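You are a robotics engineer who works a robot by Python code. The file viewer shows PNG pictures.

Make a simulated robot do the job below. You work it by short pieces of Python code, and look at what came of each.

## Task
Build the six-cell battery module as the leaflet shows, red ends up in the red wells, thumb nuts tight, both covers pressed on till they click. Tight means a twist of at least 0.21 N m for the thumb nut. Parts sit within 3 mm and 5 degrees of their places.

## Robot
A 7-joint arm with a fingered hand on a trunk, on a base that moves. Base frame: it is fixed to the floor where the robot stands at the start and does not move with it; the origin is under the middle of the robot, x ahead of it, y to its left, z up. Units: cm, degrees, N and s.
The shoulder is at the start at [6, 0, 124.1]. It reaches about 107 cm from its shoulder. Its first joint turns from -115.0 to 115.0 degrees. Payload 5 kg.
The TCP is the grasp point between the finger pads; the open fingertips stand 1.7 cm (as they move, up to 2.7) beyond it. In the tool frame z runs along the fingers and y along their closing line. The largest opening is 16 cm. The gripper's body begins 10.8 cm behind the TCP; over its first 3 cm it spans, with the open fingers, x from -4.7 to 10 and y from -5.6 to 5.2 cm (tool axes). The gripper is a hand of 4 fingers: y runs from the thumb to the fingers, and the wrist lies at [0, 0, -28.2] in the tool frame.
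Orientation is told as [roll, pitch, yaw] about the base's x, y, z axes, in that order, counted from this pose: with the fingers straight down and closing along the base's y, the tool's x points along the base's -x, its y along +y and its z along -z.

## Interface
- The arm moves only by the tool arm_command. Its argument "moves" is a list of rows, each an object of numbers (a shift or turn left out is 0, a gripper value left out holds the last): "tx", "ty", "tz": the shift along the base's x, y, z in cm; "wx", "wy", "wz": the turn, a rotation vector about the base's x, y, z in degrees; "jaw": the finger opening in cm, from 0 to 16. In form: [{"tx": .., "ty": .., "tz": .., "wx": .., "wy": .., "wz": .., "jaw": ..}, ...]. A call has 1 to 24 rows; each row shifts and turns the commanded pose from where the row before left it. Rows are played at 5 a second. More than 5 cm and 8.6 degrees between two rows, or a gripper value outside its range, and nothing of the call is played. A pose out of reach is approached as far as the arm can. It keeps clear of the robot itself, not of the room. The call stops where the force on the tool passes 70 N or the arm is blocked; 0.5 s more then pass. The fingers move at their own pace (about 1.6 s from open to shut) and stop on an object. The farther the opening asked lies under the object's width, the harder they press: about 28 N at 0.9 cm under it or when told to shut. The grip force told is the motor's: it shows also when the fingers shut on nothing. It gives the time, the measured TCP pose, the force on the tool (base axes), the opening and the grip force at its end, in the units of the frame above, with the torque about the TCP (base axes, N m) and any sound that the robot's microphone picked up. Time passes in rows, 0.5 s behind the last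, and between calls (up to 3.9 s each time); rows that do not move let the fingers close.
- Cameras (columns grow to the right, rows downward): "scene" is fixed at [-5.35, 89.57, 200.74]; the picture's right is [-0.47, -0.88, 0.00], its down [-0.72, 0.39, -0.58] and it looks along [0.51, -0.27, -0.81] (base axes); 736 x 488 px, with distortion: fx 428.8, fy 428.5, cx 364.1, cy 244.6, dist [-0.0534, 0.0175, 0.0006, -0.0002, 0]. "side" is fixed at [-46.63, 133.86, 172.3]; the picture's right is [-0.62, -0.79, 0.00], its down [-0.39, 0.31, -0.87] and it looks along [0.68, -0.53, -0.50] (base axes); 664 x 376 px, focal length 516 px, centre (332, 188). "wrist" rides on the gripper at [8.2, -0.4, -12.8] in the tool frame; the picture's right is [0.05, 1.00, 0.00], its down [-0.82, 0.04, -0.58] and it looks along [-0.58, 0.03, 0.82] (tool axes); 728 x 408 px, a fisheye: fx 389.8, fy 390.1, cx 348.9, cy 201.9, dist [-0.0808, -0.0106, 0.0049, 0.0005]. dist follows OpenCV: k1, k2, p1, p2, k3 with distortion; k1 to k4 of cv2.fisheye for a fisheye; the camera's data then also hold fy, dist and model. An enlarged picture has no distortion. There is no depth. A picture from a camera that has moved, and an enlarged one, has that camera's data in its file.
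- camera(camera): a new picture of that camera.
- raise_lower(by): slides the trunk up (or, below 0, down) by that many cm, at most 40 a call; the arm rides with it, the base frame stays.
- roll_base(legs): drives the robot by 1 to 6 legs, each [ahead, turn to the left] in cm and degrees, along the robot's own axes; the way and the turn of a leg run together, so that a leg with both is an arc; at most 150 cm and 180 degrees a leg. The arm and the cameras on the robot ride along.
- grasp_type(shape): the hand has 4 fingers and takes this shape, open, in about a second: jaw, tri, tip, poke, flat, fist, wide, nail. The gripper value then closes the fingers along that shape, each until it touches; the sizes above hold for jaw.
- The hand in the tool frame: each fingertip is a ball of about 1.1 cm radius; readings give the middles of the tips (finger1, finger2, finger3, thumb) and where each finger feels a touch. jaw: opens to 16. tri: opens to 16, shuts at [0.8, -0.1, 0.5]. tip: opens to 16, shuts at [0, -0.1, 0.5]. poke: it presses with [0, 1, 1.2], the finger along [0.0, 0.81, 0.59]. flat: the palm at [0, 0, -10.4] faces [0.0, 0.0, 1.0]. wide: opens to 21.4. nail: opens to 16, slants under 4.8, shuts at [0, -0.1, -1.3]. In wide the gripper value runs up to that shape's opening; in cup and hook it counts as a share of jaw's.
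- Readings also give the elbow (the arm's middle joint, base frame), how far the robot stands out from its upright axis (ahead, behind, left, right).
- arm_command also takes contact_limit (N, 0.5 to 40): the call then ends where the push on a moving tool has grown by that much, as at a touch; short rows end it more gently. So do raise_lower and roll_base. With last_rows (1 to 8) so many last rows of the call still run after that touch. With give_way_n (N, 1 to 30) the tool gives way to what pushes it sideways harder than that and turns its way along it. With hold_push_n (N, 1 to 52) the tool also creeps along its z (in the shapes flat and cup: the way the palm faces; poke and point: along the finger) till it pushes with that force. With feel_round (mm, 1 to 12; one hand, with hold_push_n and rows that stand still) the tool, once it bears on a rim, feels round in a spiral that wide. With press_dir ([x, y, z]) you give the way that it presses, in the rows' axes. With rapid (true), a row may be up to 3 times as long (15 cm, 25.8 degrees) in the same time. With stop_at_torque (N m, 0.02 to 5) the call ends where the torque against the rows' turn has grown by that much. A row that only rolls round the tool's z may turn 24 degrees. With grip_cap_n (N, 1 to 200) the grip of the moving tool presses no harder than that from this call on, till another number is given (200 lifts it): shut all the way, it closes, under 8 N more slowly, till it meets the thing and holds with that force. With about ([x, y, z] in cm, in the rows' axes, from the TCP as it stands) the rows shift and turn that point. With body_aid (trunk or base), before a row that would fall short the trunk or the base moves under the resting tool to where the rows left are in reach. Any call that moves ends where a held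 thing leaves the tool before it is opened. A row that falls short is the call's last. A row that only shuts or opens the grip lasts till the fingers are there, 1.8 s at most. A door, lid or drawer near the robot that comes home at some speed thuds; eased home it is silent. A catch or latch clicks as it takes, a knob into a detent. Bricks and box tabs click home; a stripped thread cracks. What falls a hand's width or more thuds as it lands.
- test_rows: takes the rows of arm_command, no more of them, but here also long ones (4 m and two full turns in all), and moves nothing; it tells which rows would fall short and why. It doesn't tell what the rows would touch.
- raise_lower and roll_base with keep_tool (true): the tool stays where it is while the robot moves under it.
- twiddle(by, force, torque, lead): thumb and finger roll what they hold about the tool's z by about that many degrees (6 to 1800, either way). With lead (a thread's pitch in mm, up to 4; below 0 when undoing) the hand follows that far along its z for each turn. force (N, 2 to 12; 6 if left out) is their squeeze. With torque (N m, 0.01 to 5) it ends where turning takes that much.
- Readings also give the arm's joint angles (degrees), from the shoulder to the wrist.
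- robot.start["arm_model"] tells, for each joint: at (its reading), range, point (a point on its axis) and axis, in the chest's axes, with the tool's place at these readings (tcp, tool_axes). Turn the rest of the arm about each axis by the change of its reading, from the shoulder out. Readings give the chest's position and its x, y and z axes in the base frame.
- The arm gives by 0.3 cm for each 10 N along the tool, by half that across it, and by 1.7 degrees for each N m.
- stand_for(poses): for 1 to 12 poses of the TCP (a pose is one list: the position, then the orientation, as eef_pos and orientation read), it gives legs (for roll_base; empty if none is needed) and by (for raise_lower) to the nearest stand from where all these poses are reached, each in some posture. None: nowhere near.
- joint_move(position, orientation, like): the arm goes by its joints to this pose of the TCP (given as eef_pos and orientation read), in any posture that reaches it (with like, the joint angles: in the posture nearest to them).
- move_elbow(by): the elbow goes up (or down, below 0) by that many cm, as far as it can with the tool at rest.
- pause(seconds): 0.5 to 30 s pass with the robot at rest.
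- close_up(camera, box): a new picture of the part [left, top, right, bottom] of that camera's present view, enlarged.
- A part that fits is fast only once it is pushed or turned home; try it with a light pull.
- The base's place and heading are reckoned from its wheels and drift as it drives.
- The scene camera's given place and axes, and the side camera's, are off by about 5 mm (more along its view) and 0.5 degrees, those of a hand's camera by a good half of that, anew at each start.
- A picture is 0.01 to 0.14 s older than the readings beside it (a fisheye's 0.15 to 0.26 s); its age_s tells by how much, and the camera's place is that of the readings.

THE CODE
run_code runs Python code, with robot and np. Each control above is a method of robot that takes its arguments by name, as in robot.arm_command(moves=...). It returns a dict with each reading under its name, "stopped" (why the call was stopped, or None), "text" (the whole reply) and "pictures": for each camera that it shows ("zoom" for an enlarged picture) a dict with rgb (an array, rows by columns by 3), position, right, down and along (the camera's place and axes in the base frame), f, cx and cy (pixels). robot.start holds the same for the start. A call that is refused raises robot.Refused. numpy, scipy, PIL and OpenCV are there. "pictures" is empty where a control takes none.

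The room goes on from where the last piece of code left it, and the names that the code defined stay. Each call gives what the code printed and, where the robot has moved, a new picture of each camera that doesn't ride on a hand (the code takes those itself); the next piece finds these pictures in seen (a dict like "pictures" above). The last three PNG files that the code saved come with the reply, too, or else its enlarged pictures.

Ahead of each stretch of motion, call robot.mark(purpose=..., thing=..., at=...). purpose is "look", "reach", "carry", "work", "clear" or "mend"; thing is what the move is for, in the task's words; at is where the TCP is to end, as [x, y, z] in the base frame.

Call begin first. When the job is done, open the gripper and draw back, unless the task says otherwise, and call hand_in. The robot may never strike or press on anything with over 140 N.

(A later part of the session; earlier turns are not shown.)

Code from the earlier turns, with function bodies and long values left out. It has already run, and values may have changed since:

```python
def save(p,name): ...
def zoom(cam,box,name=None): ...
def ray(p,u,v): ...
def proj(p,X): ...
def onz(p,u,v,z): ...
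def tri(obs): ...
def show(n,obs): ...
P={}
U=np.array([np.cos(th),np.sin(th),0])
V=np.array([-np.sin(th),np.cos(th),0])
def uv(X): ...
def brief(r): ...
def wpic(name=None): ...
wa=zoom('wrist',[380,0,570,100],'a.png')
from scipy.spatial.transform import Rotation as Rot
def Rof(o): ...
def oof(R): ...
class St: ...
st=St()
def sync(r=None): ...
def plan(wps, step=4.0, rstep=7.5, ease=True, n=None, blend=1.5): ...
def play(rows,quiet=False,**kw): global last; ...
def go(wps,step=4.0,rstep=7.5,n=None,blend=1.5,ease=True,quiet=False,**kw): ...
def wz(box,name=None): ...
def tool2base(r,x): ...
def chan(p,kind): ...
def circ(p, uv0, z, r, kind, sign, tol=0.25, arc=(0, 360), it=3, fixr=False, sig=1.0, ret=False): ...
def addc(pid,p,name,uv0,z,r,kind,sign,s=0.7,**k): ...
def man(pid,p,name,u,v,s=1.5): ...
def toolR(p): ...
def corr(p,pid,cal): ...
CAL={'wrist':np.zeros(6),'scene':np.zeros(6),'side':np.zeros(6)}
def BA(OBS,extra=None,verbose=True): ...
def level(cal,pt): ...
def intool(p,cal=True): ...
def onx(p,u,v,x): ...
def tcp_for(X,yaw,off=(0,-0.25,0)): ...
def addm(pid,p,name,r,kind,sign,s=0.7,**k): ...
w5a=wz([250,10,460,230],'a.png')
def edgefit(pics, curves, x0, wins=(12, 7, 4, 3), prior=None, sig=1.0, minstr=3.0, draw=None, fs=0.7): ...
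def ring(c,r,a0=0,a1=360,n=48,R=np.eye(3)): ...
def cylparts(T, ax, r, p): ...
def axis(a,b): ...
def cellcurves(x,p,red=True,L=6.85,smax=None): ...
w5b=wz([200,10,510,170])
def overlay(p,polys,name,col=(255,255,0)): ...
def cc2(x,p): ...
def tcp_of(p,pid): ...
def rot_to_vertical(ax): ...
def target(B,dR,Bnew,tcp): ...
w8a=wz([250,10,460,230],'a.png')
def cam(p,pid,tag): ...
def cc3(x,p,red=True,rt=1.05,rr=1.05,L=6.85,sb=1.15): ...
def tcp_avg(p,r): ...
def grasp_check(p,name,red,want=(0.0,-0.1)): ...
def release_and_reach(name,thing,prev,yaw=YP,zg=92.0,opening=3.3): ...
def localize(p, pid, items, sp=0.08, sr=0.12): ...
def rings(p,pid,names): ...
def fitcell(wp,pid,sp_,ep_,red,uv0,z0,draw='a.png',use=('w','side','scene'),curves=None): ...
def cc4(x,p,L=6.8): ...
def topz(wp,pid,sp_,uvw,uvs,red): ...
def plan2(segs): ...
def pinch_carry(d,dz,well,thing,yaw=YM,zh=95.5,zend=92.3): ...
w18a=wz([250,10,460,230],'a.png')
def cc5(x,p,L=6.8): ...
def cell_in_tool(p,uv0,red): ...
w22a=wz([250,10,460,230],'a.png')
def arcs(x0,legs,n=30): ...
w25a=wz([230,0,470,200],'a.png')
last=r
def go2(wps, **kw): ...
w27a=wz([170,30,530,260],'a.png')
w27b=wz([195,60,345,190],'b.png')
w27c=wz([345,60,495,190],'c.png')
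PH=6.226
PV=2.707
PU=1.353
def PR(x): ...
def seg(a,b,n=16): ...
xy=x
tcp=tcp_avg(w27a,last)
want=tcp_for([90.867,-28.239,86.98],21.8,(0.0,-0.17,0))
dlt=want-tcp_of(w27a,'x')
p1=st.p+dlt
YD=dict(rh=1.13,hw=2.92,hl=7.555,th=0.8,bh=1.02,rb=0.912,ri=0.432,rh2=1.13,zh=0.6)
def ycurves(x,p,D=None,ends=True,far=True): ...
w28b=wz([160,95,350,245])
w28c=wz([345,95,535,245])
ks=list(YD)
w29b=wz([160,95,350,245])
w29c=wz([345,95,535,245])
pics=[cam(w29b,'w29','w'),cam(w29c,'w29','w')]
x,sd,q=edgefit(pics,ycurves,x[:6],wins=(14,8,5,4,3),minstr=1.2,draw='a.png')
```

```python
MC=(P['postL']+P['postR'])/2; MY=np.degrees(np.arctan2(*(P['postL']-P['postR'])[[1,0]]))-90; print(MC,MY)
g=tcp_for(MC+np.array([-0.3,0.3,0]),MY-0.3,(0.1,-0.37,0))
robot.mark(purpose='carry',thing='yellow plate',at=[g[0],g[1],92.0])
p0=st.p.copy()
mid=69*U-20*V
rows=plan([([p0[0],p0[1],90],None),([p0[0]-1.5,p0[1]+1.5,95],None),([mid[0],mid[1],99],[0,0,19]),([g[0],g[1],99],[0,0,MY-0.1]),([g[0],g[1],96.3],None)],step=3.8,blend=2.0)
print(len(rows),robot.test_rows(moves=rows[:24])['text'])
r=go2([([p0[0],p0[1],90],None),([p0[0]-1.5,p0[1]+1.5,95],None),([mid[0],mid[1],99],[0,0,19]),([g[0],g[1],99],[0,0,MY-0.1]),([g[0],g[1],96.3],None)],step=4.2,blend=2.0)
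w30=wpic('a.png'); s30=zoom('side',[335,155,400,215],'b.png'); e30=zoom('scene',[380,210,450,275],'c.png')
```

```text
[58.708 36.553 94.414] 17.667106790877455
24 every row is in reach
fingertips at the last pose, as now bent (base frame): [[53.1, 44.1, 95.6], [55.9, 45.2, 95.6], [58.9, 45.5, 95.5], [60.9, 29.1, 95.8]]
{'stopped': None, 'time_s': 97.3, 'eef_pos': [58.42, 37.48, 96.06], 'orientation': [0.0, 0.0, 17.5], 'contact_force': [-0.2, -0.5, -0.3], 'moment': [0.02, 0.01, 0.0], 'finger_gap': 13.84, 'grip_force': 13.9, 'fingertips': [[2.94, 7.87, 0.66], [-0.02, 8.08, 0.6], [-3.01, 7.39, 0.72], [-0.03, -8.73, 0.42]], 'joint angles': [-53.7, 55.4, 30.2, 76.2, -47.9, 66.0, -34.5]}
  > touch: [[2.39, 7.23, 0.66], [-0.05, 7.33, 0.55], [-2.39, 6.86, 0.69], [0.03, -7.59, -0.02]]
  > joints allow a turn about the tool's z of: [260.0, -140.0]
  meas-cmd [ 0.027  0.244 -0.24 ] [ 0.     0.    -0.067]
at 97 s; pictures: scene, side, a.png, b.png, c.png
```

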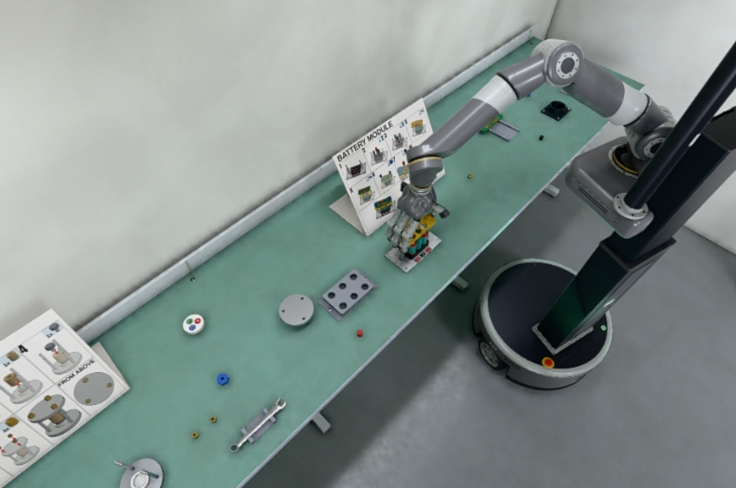

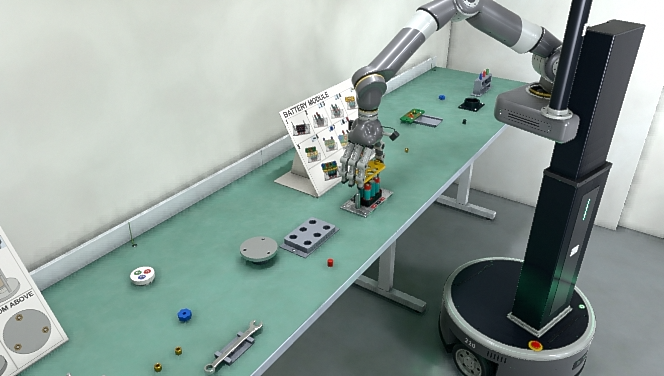

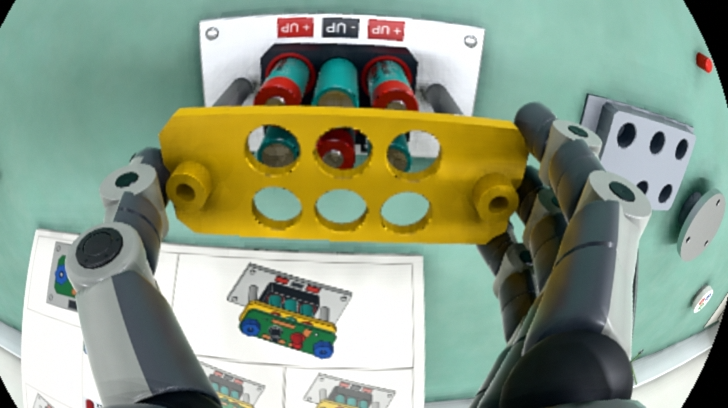

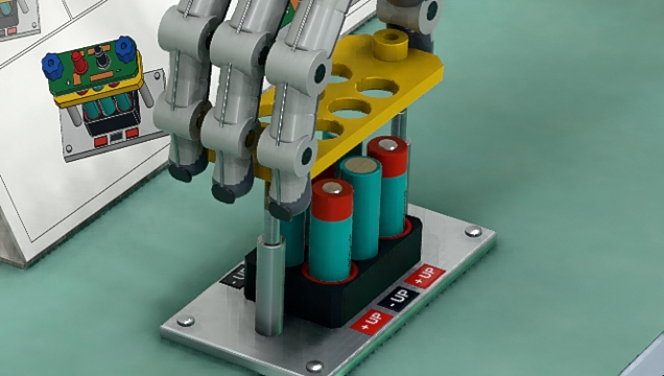

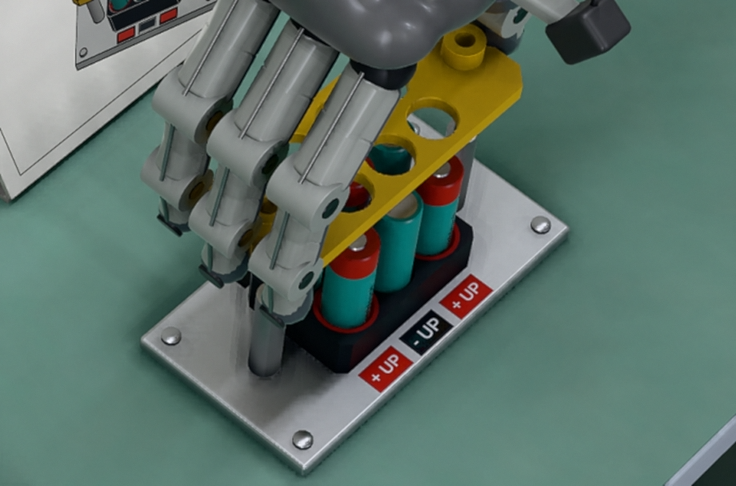

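```python
w30a=wz([190,5,350,135],'b.png'); w30b=wz([335,5,495,135],'c.png'); w30c=wz([155,95,350,245]); w30d=wz([340,95,535,245])
RM=Rot.from_euler('z',MY,degrees=True).as_matrix(); M0=np.array([MC[0],MC[1],0])
def mw(c): return np.array(c,float)@RM.T+M0
def wm(X): return (np.array(X,float)-M0)@RM
# post dimensions from three earlier views of the right post
def postc(x,p):
    rl,zs,ru=x[:3]; T=np.array([P['postR'][0]+x[3],P['postR'][1]+x[4],zs]); ax=np.array([0,0,1.]); cs=[]
    R,h=cylparts(T,ax,rl,p)
    for sg in(1,-1):
        cs.append(T-ax*np.linspace(0.4,4.0,14)[:,None]+rl*(R[:,0]*np.cos(np.radians(h))+sg*R[:,1]*np.sin(np.radians(h))))
    cs.append(ring(T,rl,-80,80,20,R))
    R,h=cylparts(T,ax,ru,p)
    for sg in(1,-1):
        cs.append(T+ax*np.linspace(0.3,2.6,14)[:,None]+ru*(R[:,0]*np.cos(np.radians(h))+sg*R[:,1]*np.sin(np.radians(h))))
    return cs
pics=[cam(w5a,'w5','w'),cam(w8a,'w8','w'),cam(w18a,'w18','w')]
x,sd,q=edgefit(pics,postc,[0.66,91.1,0.4,0,0],wins=(10,6,4,3),draw='a.png'); print(x,sd,q); RPOST,ZSH,RTH=x[:3]
for n in ['rivNL','rivNR','rivFL','rivFR','wNL','wNR','wFM','postL','postR']: print(n,wm(P[n]))
c=cam(wa,'w1','w')
for q in [(74,188),(581,246),(471,520),(30,477)]: print(wm(onz(c,*q,85.6)))
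```

```text
[ 0.694 91.183  0.397 -0.026 -0.001] [0.003 0.028 0.003 0.003 0.003] (0.56, 166, 227)
rivNL [-3.773  8.017 85.808]
rivNR [-3.827 -7.991 85.809]
rivFL [ 3.811  7.997 85.808]
rivFR [ 3.769 -8.014 85.811]
wNL [-1.351  2.71  87.907]
wNR [-1.359 -2.7   87.906]
wFM [ 1.35   0.002 87.906]
postL [-0.     6.226 94.414]
postR [-0.    -6.226 94.413]
[-4.738 -8.908 85.6  ]
[-4.701  8.921 85.6  ]
[ 4.73   8.878 85.6  ]
[ 4.709 -8.918 85.6  ]
at 97 s; pictures: b.png, c.png
```

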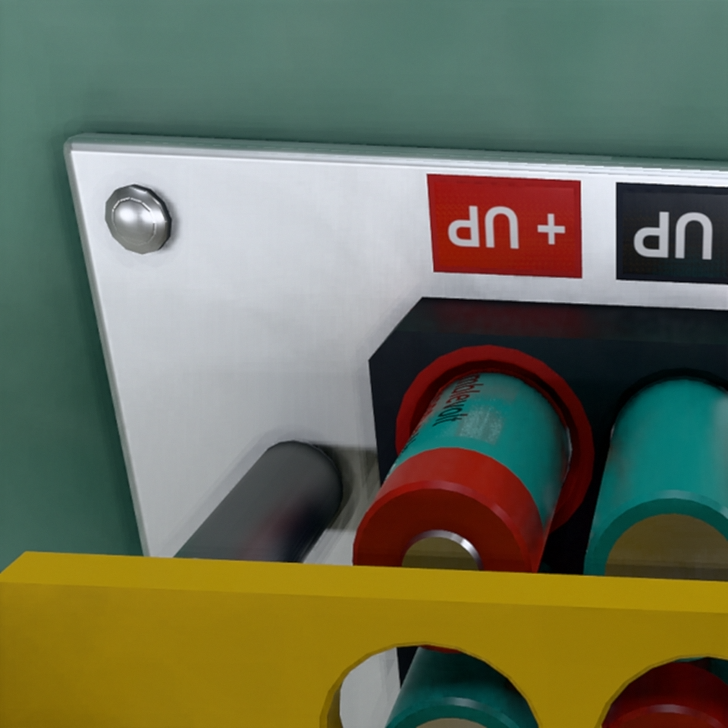

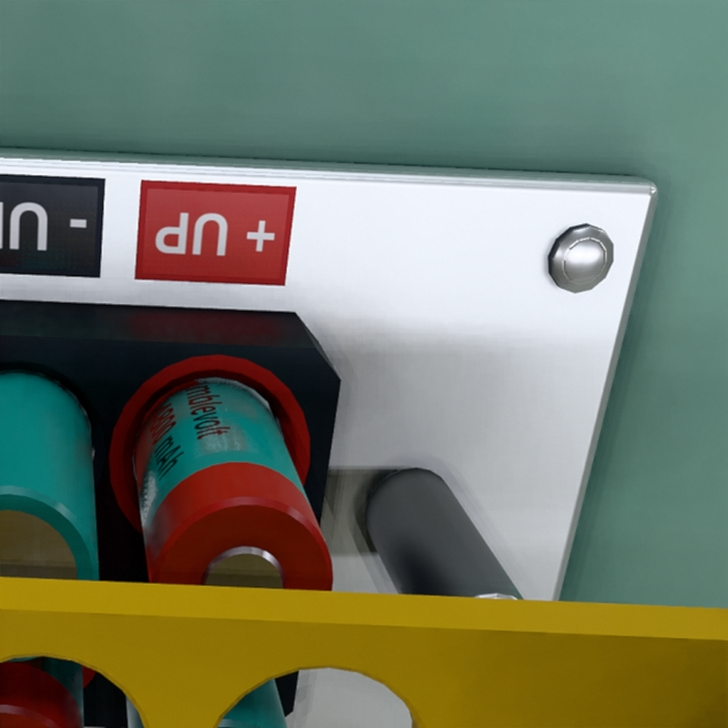

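```python
MD=dict(zp=85.62,a0=-4.45,a1=-3.1,b0=1.6,b1=3.8,b2=1.1,rr=0.45,ru=3.8,rv=8.0,zr=85.7)
def modc(D,p,ringset=('wNL','wNR'),posts=True):
    cs=[]; z=D['zp']
    for (b0,b1) in((D['b0'],D['b1']),(-D['b1'],-D['b0']),(-D['b2'],D['b2'])):
        for a in(D['a0'],D['a1']): cs.append(mw(seg([a,b0+.2,z],[a,b1-.2,z],8)))
        for b in(b0,b1): cs.append(mw(seg([D['a0']+.2,b,z],[D['a1']-.2,b,z],6)))
    for s in(-1,1): cs.append(mw(ring([-D['ru'],s*D['rv'],D['zr']],D['rr'],0,340,18)))
    for n in ringset:
        R,h=cylparts(P[n],np.array([0,0,1.]),1.42,p); cs.append(ring(P[n],1.42,-75,75,24,R))
    return cs
ks2=list(MD)
c=cam(w5b,'w5','w')
print([wm(onz(c,*q,85.62)) for q in [(374,203),(409,166),(459,233),(422,266),(440,286),(473,251)]])
c=cam(w22a,'w22','w'); print([wm(onz(c,*q,85.62)) for q in [(276,127),(321,76),(400,167),(354,213),(373,236),(419,188),(461,328),(508,291),(572,365),(527,404)]])
```

```text
[array([-3.303, -3.735, 85.62 ]), array([-4.535, -3.741, 85.62 ]), array([-4.512, -1.616, 85.62 ]), array([-3.247, -1.671, 85.62 ]), array([-3.285, -0.924, 85.62 ]), array([-4.517, -1.   , 85.62 ])]
[array([-3.312, -3.735, 85.62 ]), array([-4.528, -3.77 , 85.62 ]), array([-4.523, -1.6  , 85.62 ]), array([-3.303, -1.591, 85.62 ]), array([-3.274, -1.012, 85.62 ]), array([-4.532, -1.061, 85.62 ]), array([-3.33 ,  1.616, 85.62 ]), array([-4.521,  1.688, 85.62 ]), array([-4.512,  3.851, 85.62 ]), array([-3.276,  3.886, 85.62 ])]
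at 97 s; pictures: none, as the robot has not moved
```

```python
MD.update(a0=-4.525,a1=-3.29,b0=1.63,b1=3.78,b2=1.05)
kk=['a0','a1','b0','b1','b2','rr','zr']
def fitD(x,p):
    D=dict(MD,**dict(zip(kk,x))); return modc(D,p,ringset=())
x,sd,q=edgefit([cam(w5b,'w5','w'),cam(w22a,'w22','w'),cam(w8a,'w8','w'),cam(w18a,'w18','w')],fitD,[MD[k] for k in kk],wins=(6,4,3)); print(dict(zip(kk,x.round(3))),sd,q); MD.update(dict(zip(kk,x)))
def locedge(pl,pid,curvef,e0=None,sp=(1,1,.1),sr=(.15,.15,1),wins=(20,12,7,4,3),draw=None):
    # pose of the hand from edges of things fixed in the world; the world is moved by the inverse while fitting
    CAL[pid]=np.zeros(6); pics=[cam(p,pid,'w') for p in pl]; t0=tcp_of(pl[0],pid)
    def cf(e,p):
        Re=Rot.from_rotvec(np.radians(e[3:])).as_matrix()
        return [(c-t0-e[:3])@Re+t0 for c in curvef(p)]
    e,sd,q=edgefit(pics,cf,np.zeros(6) if e0 is None else e0,wins=wins,prior=lambda e:np.concatenate([e[:3]/sp,e[3:]/sr])*2,draw=draw)
    CAL[pid]=e; print(pid,e,sd,q); return e
CAL['w30']=np.zeros(6); c=cam(w30a,'w30','w'); c2=cam(w30b,'w30','w')
a=onz(c,139,219,85.75); b=onz(c2,581,258,85.75); print(P['rivNR']-a,P['rivNL']-b)
e0=np.zeros(6); e0[:2]=((P['rivNR']-a+P['rivNL']-b)/2)[:2]
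e=locedge([w30a,w30b],'w30',lambda p:modc(MD,p),e0=e0,draw='a.png')
pics=[cam(w30c,'w30','w'),cam(w30d,'w30','w')]
t=tcp_of(w30c,'w30'); x0=[*(t+toolR(w30c)@np.array([0.1,-0.5,0])),MY,0,0]
x,sd,q=edgefit(pics,lambda x,p:ycurves(x,p,ends=False),x0,wins=(20,12,8,5,4,3),minstr=1.2,draw='b.png'); print(x,sd,q,wm(x[:3]),x[3]-MY); xp=x
print(toolR(w30c).T@(x[:3]-t))
```

```text
{'a0': np.float64(-4.552), 'a1': np.float64(-3.257), 'b0': np.float64(1.573), 'b1': np.float64(3.775), 'b2': np.float64(1.067), 'rr': np.float64(0.446), 'zr': np.float64(85.768)} [0.003 0.003 0.006 0.005 0.005 0.005 0.023] (0.39, 297, 393)
[ 0.677 -0.013  0.059] [ 0.831 -0.039  0.058]
w30 [ 0.819 -0.025 -0.161 -0.063  0.264 -0.34 ] [0.023 0.023 0.025 0.132 0.128 0.039] (0.47, 124, 180)
[59.195 37.132 95.839 17.443  0.32  -0.467] [0.004 0.003 0.007 0.048 0.08  0.069] (0.45, 258, 318) [ 0.64   0.403 95.839] -0.22436234385423148
[ 0.056 -0.315  0.02 ]
at 97 s; pictures: a.png, b.png
```

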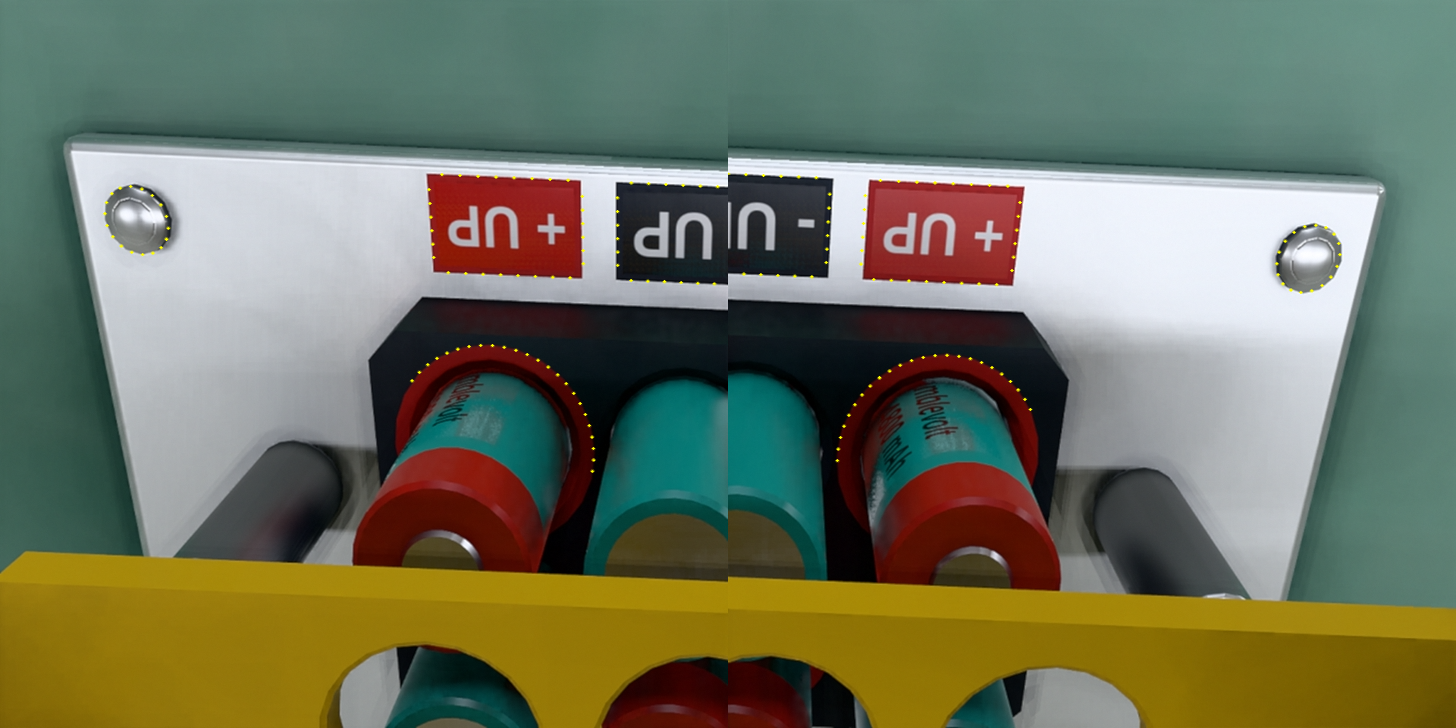

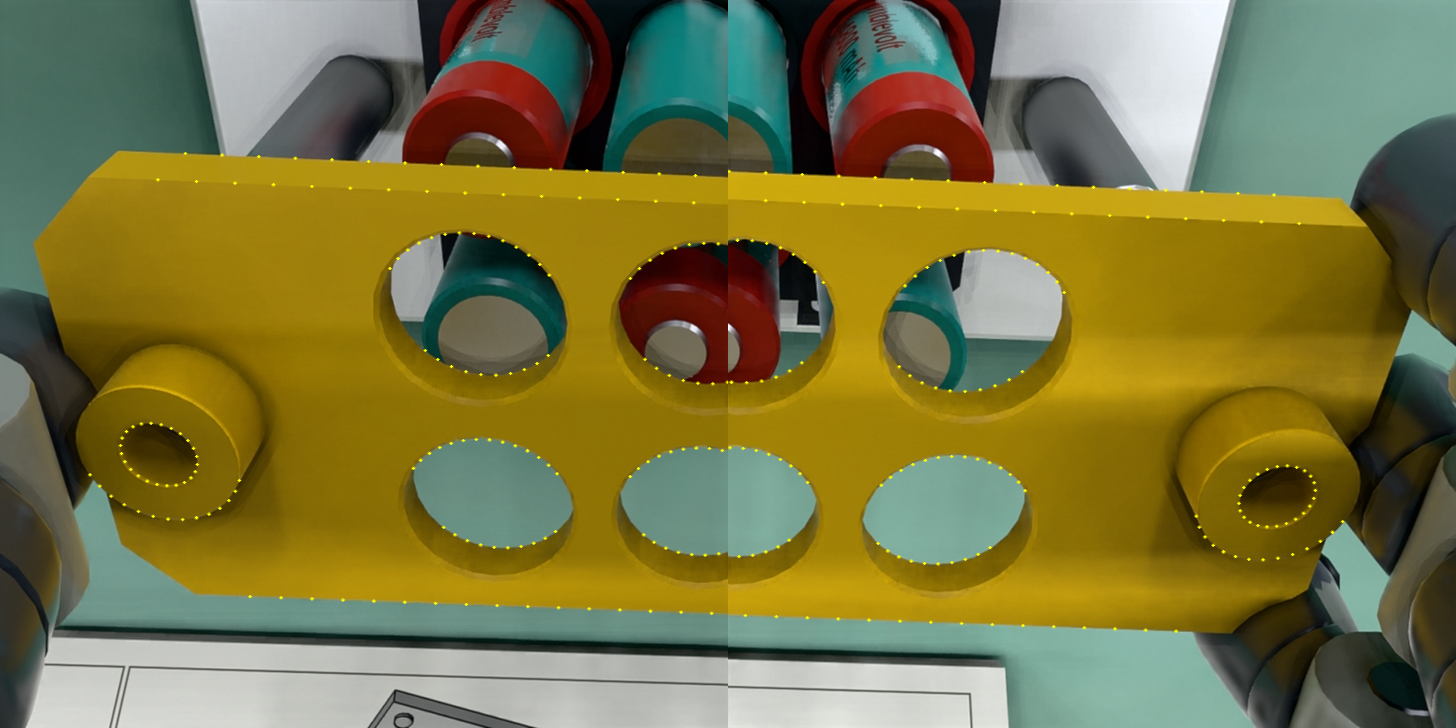

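```python
s30b=zoom('side',[358,157,386,185]); e30b=zoom('scene',[402,212,440,248])
def yside(x,p):
    R=PR(x); D=YD; cs=[seg([-D['hw'],-6.3,0],[-D['hw'],3.5,0],24),seg([-D['hw'],-6.3,-D['th']],[-D['hw'],3.5,-D['th']],24)]
    cs+=[ring([0,-PH,D['bh']],D['ri'],0,345,16),ring([-PU,-PV,0],1.13,0,345,24)]
    return [c@R.T+x[:3] for c in cs]
pf=[cam(s30b,'side','side'),cam(e30b,'scene','scene')]
overlay(pf[0],yside(xp,None)+[mw(ring([0,-PH,ZSH],0.7,n=20)),ring(P['wNL']+[0,0,4.69],0.45,n=12),ring(P['wNR']+[0,0,4.69],0.45,n=12)],'a.png',(255,0,255))
overlay(pf[1],yside(xp,None)+[ring(P['wNL'],1.42,n=20),ring(P['wNR'],1.42,n=20)],'b.png',(255,0,255))
x,sd,q=edgefit(pf,lambda x,p:yside([*x,*xp[3:6]],p),xp[:3],wins=(6,4,3),minstr=1.2); print(wm(x),sd,q)
x,sd,q=edgefit(pf,lambda x,p:yside([*x,*xp[2:6]],p),xp[:2],wins=(6,4,3),minstr=1.2); print(wm([*x,xp[2]]),sd,q)
```

```text
[ 0.491  0.544 96.07 ] [0.011 0.014 0.012] (0.28, 146, 176)
[ 0.589  0.355 95.839] [0.005 0.011] (1.27, 80, 176)
at 97 s; pictures: a.png, b.png
```

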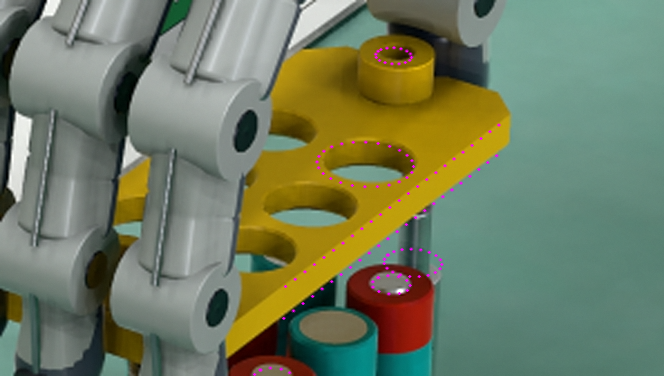

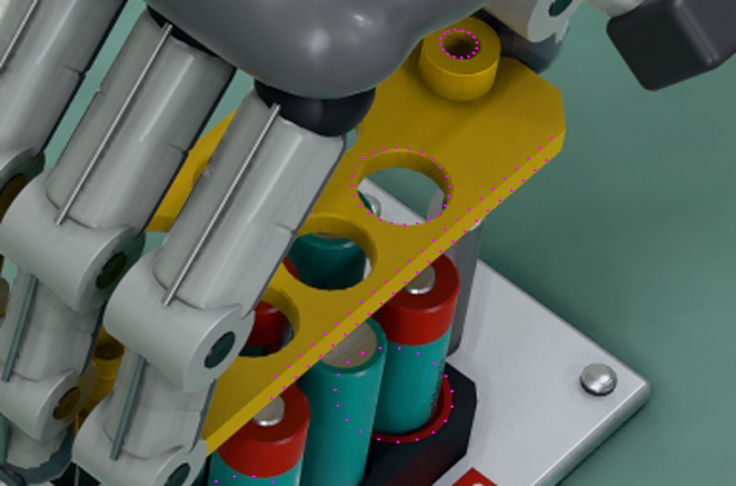

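```python
def postsil(p,smin=0.5,smax=3.3):
    cs=[]; ax=np.array([0,0,1.])
    for n in('postL','postR'):
        T=np.array([*P[n][:2],85.62]); R,h=cylparts(T,ax,RPOST,p)
        for sg in(1,-1): cs.append(T+ax*np.linspace(smin,smax,12)[:,None]+RPOST*(R[:,0]*np.cos(np.radians(h))+sg*R[:,1]*np.sin(np.radians(h))))
        cs.append(ring(T,RPOST,-60,60,10,R))
    return cs
def jointfit(pid,modpics,objpics,fixpics,objc,objside,x0,e0,modf=None,wins=(6,4,3),draw=None,sz=0.06,sr=0.1):
    CAL[pid]=np.zeros(6); t0=tcp_of(objpics[0],pid)
    pics=[cam(p,pid,'m') for p in modpics]+[cam(p,pid,'o') for p in objpics]+fixpics
    modf=modf or (lambda p:modc(MD,p)+postsil(p))
    def cf(z,p):
        e=z[:6]; x=z[6:]
        if p['id'] in('side','scene'): return objside(x,p)
        Re=Rot.from_rotvec(np.radians(e[3:])).as_matrix()
        pp=dict(p); pp['position']=t0+e[:3]+Re@(p['position']-t0)
        return [(c-t0-e[:3])@Re+t0 for c in (modf(pp) if p['id']=='m' else objc(x,pp))]
    z,sd,q=edgefit(pics,cf,[*e0,*x0],wins=wins,minstr=1.2,prior=lambda z:z[:6]/np.array([1,1,sz,sr,sr,1])*2,draw=draw)
    CAL[pid]=z[:6]; print('e',z[:6],'x',z[6:],'in module',wm(z[6:9]),z[9]-MY,sd[6:],q); return z[6:]
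xp=jointfit('w30',[w30a,w30b],[w30c,w30d],pf,lambda x,p:ycurves(x,p,ends=False),yside,xp,e)
xq=jointfit('w30',[w30a,w30b],[w30c,w30d],[],lambda x,p:ycurves(x,p,ends=False),yside,xp,CAL['w30'].copy(),sz=0.02)
```

```text
e [ 0.72  -0.02  -0.026 -0.138 -0.217 -0.402] x [59.086 37.135 95.994 17.391  0.146 -0.751] in module [ 0.537  0.44  95.994] -0.27591322082324865 [0.008 0.013 0.011 0.058 0.115 0.075] (0.55, 507, 737)
e [ 0.762 -0.04  -0.07  -0.005  0.004 -0.37 ] x [59.137 37.117 95.931 17.417  0.305 -0.729] in module [ 0.58   0.407 95.931] -0.25056801921871497 [0.009 0.008 0.02  0.059 0.093 0.084] (0.5, 423, 560)
at 97 s; pictures: none, as the robot has not moved
```

```python
def plate_move(x,pid,pic,znew,tilt_bias=(0.0,-0.45),dyaw=0):
    Rn=Rot.from_euler('z',MY+dyaw,degrees=True).as_matrix()@Rot.from_euler('xy',tilt_bias,degrees=True).as_matrix()
    dR=Rn@PR(x).T
    return target(np.array(x[:3]),dR,[MC[0],MC[1],znew],tcp_of(pic,pid))
xm=(2*xp+xq)/3
p1,R1=plate_move(xm,'w30',w30c,95.5)
r=go2([(p1,R1)],n=2)
def plate_pics():
    return dict(a=wz([190,5,350,135]),b=wz([335,5,495,135]),c=wz([155,95,350,245]),d=wz([340,95,535,245]),s=zoom('side',[356,158,386,188]),e=zoom('scene',[400,214,440,250]))
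def refit(pid,q,prev,xprev,dpos,objc,objside,**k):
    x0=np.array(xprev); x0[:3]+=dpos
    return jointfit(pid,[q['a'],q['b']],[q['c'],q['d']],[cam(q['s'],'side','side'),cam(q['e'],'scene','scene')],objc,objside,x0,CAL[prev].copy(),wins=(14,9,6,4,3),**k)
q31=plate_pics()
x0=np.array([MC[0],MC[1],95.5,MY,0,-0.45])
xp=refit('w31',q31,'w30',x0,0,lambda x,p:ycurves(x,p,ends=False),yside)
save(q31['s'],'a.png'); save(q31['e'],'b.png')
```

```text
{'stopped': None, 'time_s': 98.2, 'eef_pos': [57.95, 36.77, 95.67], 'orientation': [0.0, 0.0, 17.5], 'contact_force': [-0.3, 0.1, -0.9], 'moment': [0.03, -0.01, 0.01], 'finger_gap': 13.84, 'grip_force': 14.2, 'fingertips': [[2.94, 7.87, 0.66], [-0.02, 8.08, 0.6], [-3.01, 7.39, 0.72], [-0.03, -8.73, 0.42]], 'joint angles': [-53.4, 54.8, 30.3, 78.2, -47.7, 64.5, -33.3]}
  > touch: [[2.33, 7.14, 0.72], [0.01, 7.33, 0.62], [-2.47, 6.77, 0.62], [0.0, -7.69, -0.06]]
  > joints allow a turn about the tool's z of: [260.0, -140.0]
  meas-cmd [-0.046  0.11  -0.156] [ 0.278 -0.22  -0.333]
e [ 0.785  0.005  0.072  0.056 -0.196 -0.324] x [58.769 36.55  95.665 17.432  0.453 -0.948] in module [ 0.057 -0.022 95.665] -0.23548818141392402 [0.008 0.011 0.01  0.056 0.103 0.074] (0.5, 521, 728)
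at 98 s; pictures: scene, side, a.png, b.png
```

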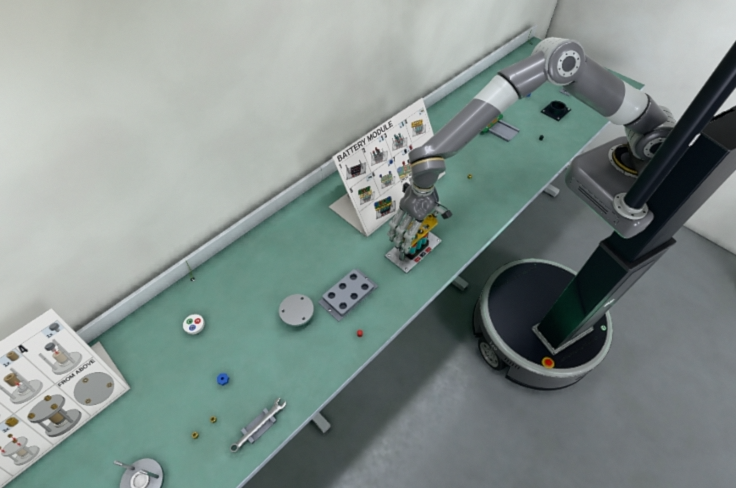

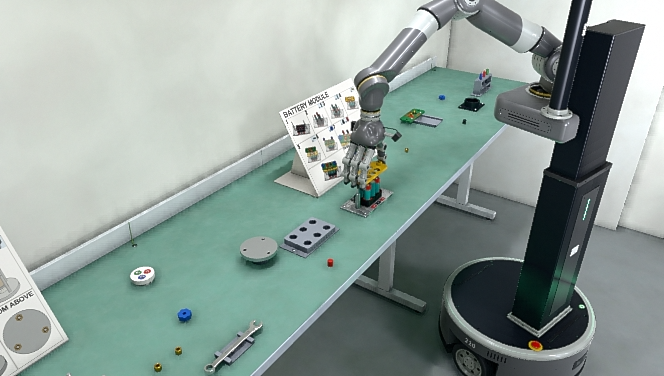

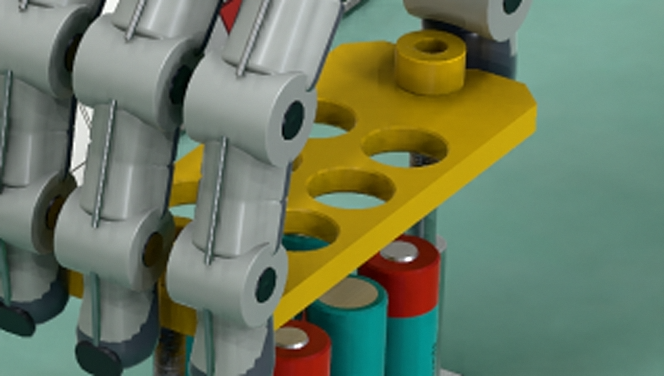

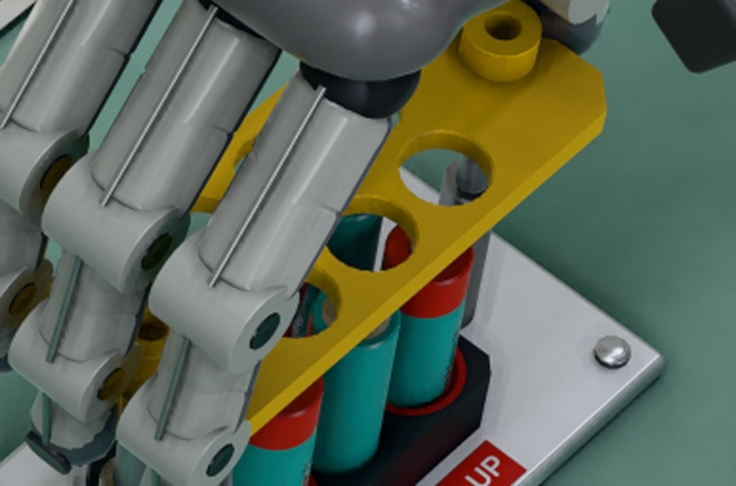

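```python
p1,R1=plate_move(xp,'w31',q31['c'],95.35)
rows=plan([(p1,R1)],n=1)+[dict(tz=-0.3)]*12
r=play(rows,contact_limit=5)
q32=plate_pics(); save(q32['s'],'a.png'); save(q32['e'],'b.png'); wz([150,20,545,250],'c.png')
```

```text
{'stopped': "stopped in row 10: the force on the tool changed by as much as was asked; the commanded pose now lies on the row's line, as far along as the tool got", 'time_s': 100.7, 'eef_pos': [58.03, 36.89, 93.24], 'orientation': [-0.6, 0.6, 17.7], 'contact_force': [0.9, 1.5, -1.1], 'moment': [0.04, 0.01, -0.05], 'finger_gap': 13.92, 'grip_force': 14.3, 'fingertips': [[2.94, 7.87, 0.66], [0.04, 8.22, 0.67], [-3.01, 7.39, 0.72], [0.02, -8.63, 0.39]], 'joint angles': [-53.9, 57.2, 29.6, 77.1, -47.8, 63.7, -33.2]}
  > touch: [[2.39, 7.17, 0.5], [-0.02, 7.39, 0.4], [-2.49, 6.96, 0.68], [-0.11, -7.59, 0.03]]
  > joints allow a turn about the tool's z of: [260.0, -140.0]
  > stopped in row 10: the force on the tool changed by as much as was asked; the commanded pose now lies on the row's line, as far along as the tool got
  meas-cmd [0.096 0.227 1.332] [ 0.105 -0.171 -0.358]
at 101 s; pictures: scene, side, a.png, b.png, c.png
```

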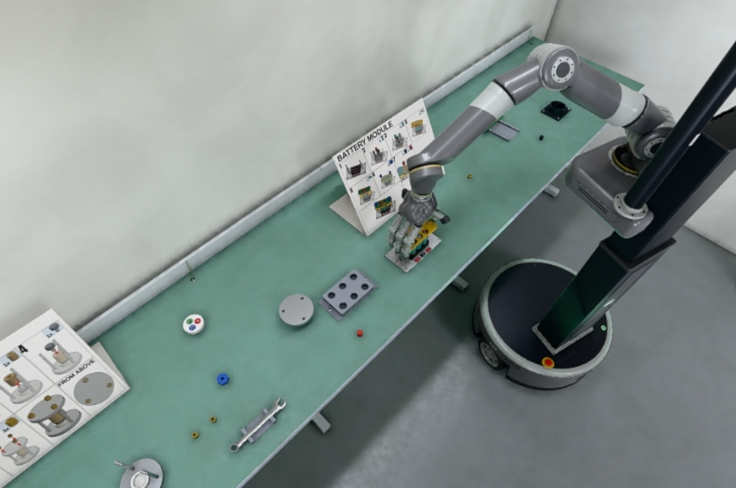

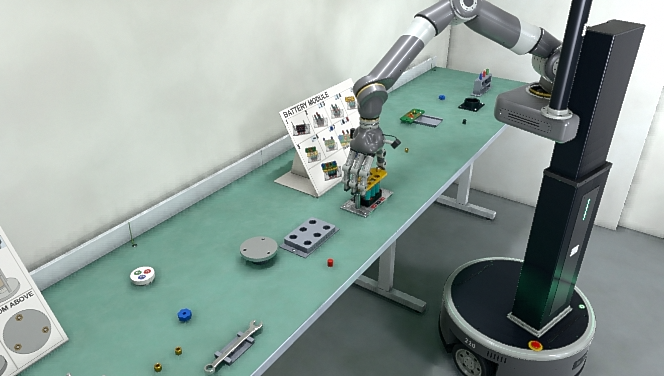

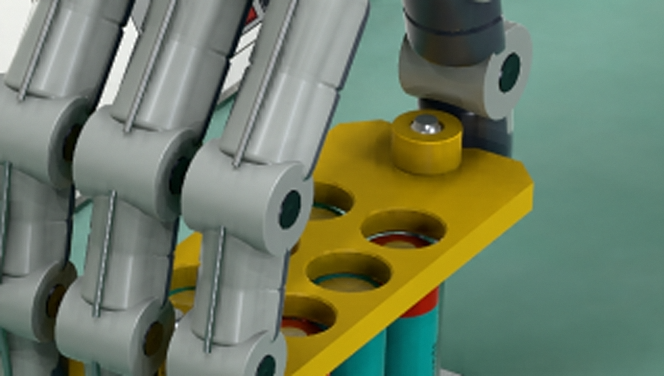

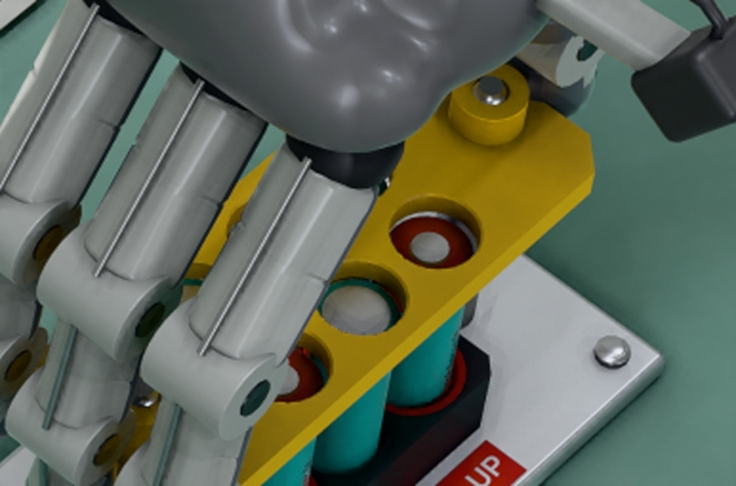

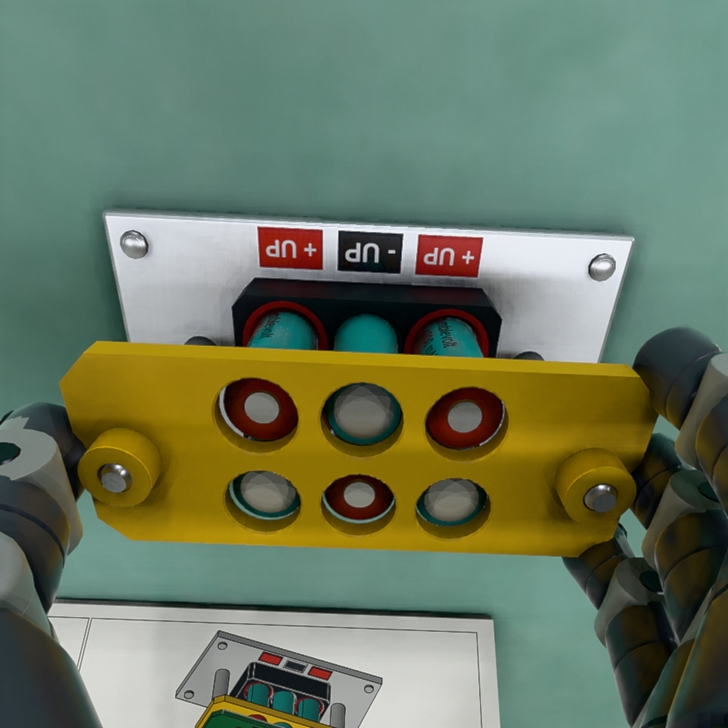

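```python
x0=np.array([MC[0],MC[1],93.25,MY,0,-0.45])
xp=jointfit('w32',[q32['a'],q32['b']],[q32['c'],q32['d']],[cam(q32['s'],'side','side'),cam(q32['e'],'scene','scene')],lambda x,p:ycurves(x,p,ends=False,far=False),yside,x0,CAL['w31'].copy(),wins=(14,9,6,4,3),modf=lambda p:modc(MD,p))
w32e=wz([240,115,450,245],'a.png')
c=cam(w32e,'w32','w')
for n,red in [('wNL',1),('wNM',0),('wNR',1),('wFL',0),('wFM',1),('wFR',0)]:
    X=np.array([*P[n][:2],92.6]); q=proj(c,X)[0]
    o=circ(c,q,92.6,0.455 if red else 0.803,'G' if red else 'R',-1,tol=0.3,fixr=True,it=4); T=onz(c,*o[0],92.6)
    print(n,wm(T)-wm(X),o)
# and before the plate came
localize(w25a,'w25',rings(w25a,'w25',['wNR','wNL'])+[('rivNL',593,474,2),('rivFL',406,621,2),('postR',67,283,2)])
c=cam(w25a,'w25','w')
for n,red in [('wNL',1),('wNM',0),('wNR',1),('wFL',0),('wFM',1),('wFR',0)]:
    X=np.array([*P[n][:2],92.6]); q=proj(c,X)[0]
    o=circ(c,q,92.6,0.455 if red else 0.803,'G' if red else 'R',-1,tol=0.3,it=4); T=onz(c,*o[0],92.6)
    print(n,wm(T)-wm(X),o)
```

```text
e [ 0.649 -0.092  0.113  0.183 -1.663 -0.544] x [58.665 36.576 93.406 17.463 -0.468 -1.736] in module [-0.034  0.035 93.406] -0.2042026315347094 [0.009 0.011 0.01  0.064 0.106 0.086] (0.5, 416, 574)
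wNL [0.114 0.102 0.   ] (array([599.564, 271.167]), 0.455, 0.005, 90)
wNM [0.097 0.062 0.   ] (array([369.389, 259.748]), 0.803, 0.011, 80)
wNR [0.104 0.019 0.   ] (array([137.822, 250.085]), 0.455, 0.008, 90)
wFL [0.246 0.102 0.   ] (array([568.9  , 460.427]), 0.803, 0.006, 61)
wFM [0.179 0.035 0.   ] (array([359.661, 447.525]), 0.455, 0.011, 90)
wFR [0.186 0.003 0.   ] (array([151.621, 439.126]), 0.803, 0.005, 60)
wNR [282.545 280.662] (array([277.131, 282.82 ]), 1.42, 0.003, 63)
wNL [425.881 430.898] (array([420.241, 432.811]), 1.42, 0.003, 37)
w25 [-0.133  0.004  0.028  0.014  0.093  0.049] [-0.   0.1  0.3 -0.2  0.4  0.5  0.7 -0.4 -0.7  0. ]
wNL [0.047 0.05  0.   ] (array([429.213, 511.88 ]), np.float64(0.457), 0.003, 83)
wNM [0.007 0.03  0.   ] (array([350.085, 430.275]), np.float64(0.81), 0.003, 90)
wNR [0.025 0.013 0.   ] (array([260.516, 341.727]), np.float64(0.457), 0.003, 80)
wFL [0.072 0.039 0.   ] (array([345.47 , 580.888]), np.float64(0.812), 0.002, 90)
wFM [0.026 0.01  0.   ] (array([265.815, 506.095]), np.float64(0.458), 0.003, 78)
wFR [-0.005  0.028  0.   ] (array([179.002, 425.413]), np.float64(0.812), 0.002, 90)
at 101 s; pictures: a.png
```

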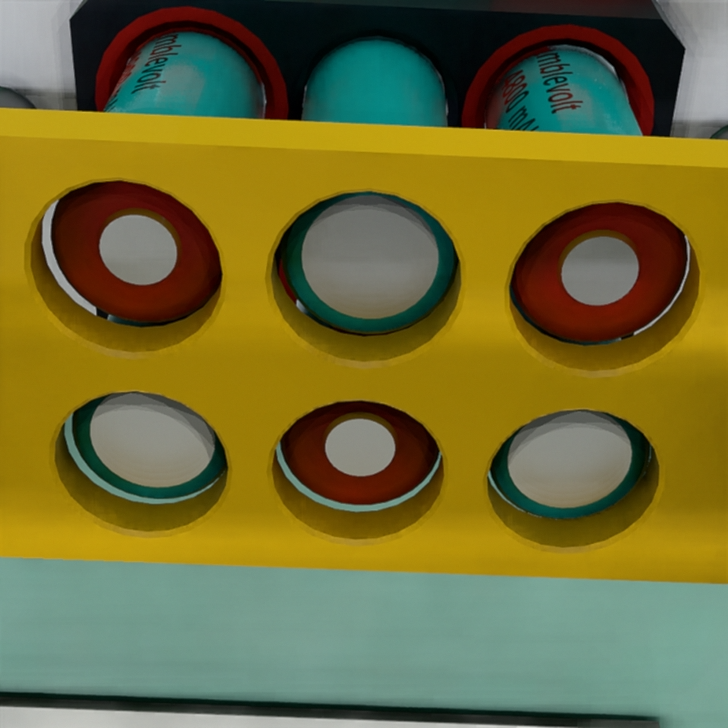

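```python
r=robot.pause(seconds=0.5); last=r; brief(r)
q33=plate_pics(); w33e=wz([240,115,450,245],'a.png')
xp=jointfit('w33',[q33['a'],q33['b']],[q33['c'],q33['d']],[cam(q33['s'],'side','side'),cam(q33['e'],'scene','scene')],lambda x,p:ycurves(x,p,ends=False,far=False),yside,x0,CAL['w31'].copy(),wins=(14,9,6,4,3),modf=lambda p:modc(MD,p),draw='b.png')
print(toolR(q33['c']).T@(xp[:3]-tcp_of(q33['c'],'w33')),oof(toolR(q33['c'])))
c=cam(w33e,'w33','w')
for n,red in [('wNL',1),('wNM',0),('wNR',1),('wFL',0),('wFM',1),('wFR',0)]:
    X=np.array([*P[n][:2],92.6]); q=proj(c,X)[0]
    o=circ(c,q,92.6,0.455 if red else 0.803,'G' if red else 'R',-1,tol=0.3,fixr=True,it=4); T=onz(c,*o[0],92.6)
    print(n,wm(T)-wm(X),o)
```

```text
{'stopped': None, 'time_s': 101.2, 'eef_pos': [58.03, 36.89, 93.24], 'orientation': [-0.6, 0.6, 17.7], 'contact_force': [0.5, 1.2, -0.7], 'moment': [0.03, 0.0, -0.09], 'finger_gap': 13.92, 'grip_force': 14.1, 'fingertips': [[2.94, 7.87, 0.66], [0.04, 8.22, 0.67], [-3.01, 7.39, 0.72], [0.02, -8.63, 0.39]], 'joint angles': [-53.9, 57.3, 29.6, 77.1, -47.8, 63.7, -33.2]}
  > mean force: [0.77, 2.38, -0.61]
  > touch: [[2.44, 7.25, 0.6], [-0.04, 7.42, 0.49], [-2.46, 6.87, 0.71], [0.05, -7.52, -0.01]]
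e [ 0.651 -0.074  0.081  0.021 -1.658 -0.623] x [58.665 36.588 93.383 17.404 -0.61  -1.689] in module [-0.03   0.046 93.383] -0.2635682147617757 [0.008 0.009 0.01  0.061 0.098 0.085] (0.53, 414, 570)
[ 0.062 -0.262  0.037] [-0.589  0.577 17.719]
wNL [0.108 0.099 0.   ] (array([598.807, 271.139]), 0.455, 0.005, 90)
wNM [0.099 0.069 0.   ] (array([368.913, 260.362]), 0.803, 0.011, 85)
wNR [0.11  0.024 0.   ] (array([136.874, 251.046]), 0.455, 0.008, 90)
wFL [0.246 0.105 0.   ] (array([568.924, 461.393]), 0.803, 0.006, 58)
wFM [0.184 0.041 0.   ] (array([359.453, 448.713]), 0.455, 0.011, 90)
wFR [0.193 0.006 0.   ] (array([150.996, 440.402]), 0.803, 0.005, 59)
at 101 s; pictures: scene, side, a.png
```

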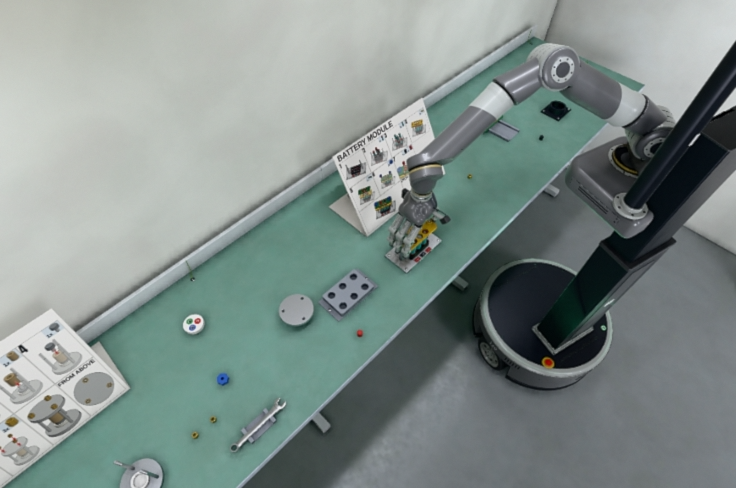

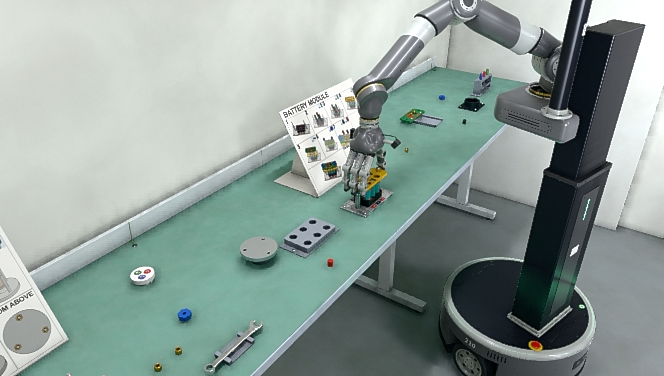

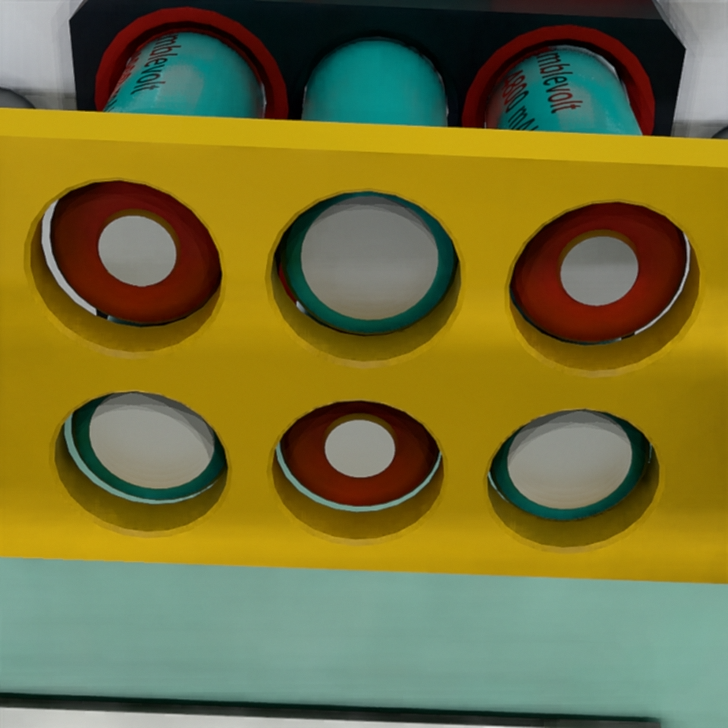

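```python
e=locedge([q33['a'],q33['b']],'w33',lambda p:modc(MD,p),e0=CAL['w31'].copy(),draw='a.png',wins=(14,9,6,4,3))
pics=[cam(q33['c'],'w33','w'),cam(q33['d'],'w33','w')]
x,sd,q=edgefit(pics,lambda x,p:ycurves(x,p,ends=False,far=False),x0,wins=(14,9,6,4,3),minstr=1.2,draw='b.png'); print(x,sd,q,wm(x[:3]))
c=cam(w33e,'w33','w')
for n,red in [('wNL',1),('wNM',0),('wNR',1),('wFL',0),('wFM',1),('wFR',0)]:
    X=np.array([*P[n][:2],92.6]); q=proj(c,X)[0]
    o=circ(c,q,92.6,0.455 if red else 0.803,'G' if red else 'R',-1,tol=0.3,fixr=True,it=4); T=onz(c,*o[0],92.6)
    print(n,wm(T)-wm(X))
pf=[cam(q33['s'],'side','side'),cam(q33['e'],'scene','scene')]
x2,sd,q=edgefit(pf,yside,x,wins=(6,4,3),minstr=1.2,draw='c.png'); print(x2,sd,q,wm(x2[:3]))
```

```text
w33 [ 0.249 -0.266  0.029  1.324 -5.251 -0.591] [0.031 0.015 0.026 0.124 0.224 0.061] (0.54, 91, 141)
[58.517 36.481 93.375 17.412 -0.446  0.71 ] [0.006 0.005 0.009 0.08  0.102 0.094] (0.61, 113, 203) [-0.204 -0.011 93.375]
wNL [-0.359  0.012  0.   ]
wNM [-0.35   0.011  0.   ]
wNR [-0.359 -0.006  0.   ]
wFL [-0.048  0.066  0.   ]
wFM [-0.128 -0.017  0.   ]
wFR [-0.112 -0.062  0.   ]
[58.642 36.587 93.361 17.669  0.06  -0.056] [0.012 0.018 0.022 0.128 0.227 0.352] (0.26, 134, 175) [-0.053  0.053 93.361]
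at 101 s; pictures: a.png, b.png, c.png
```

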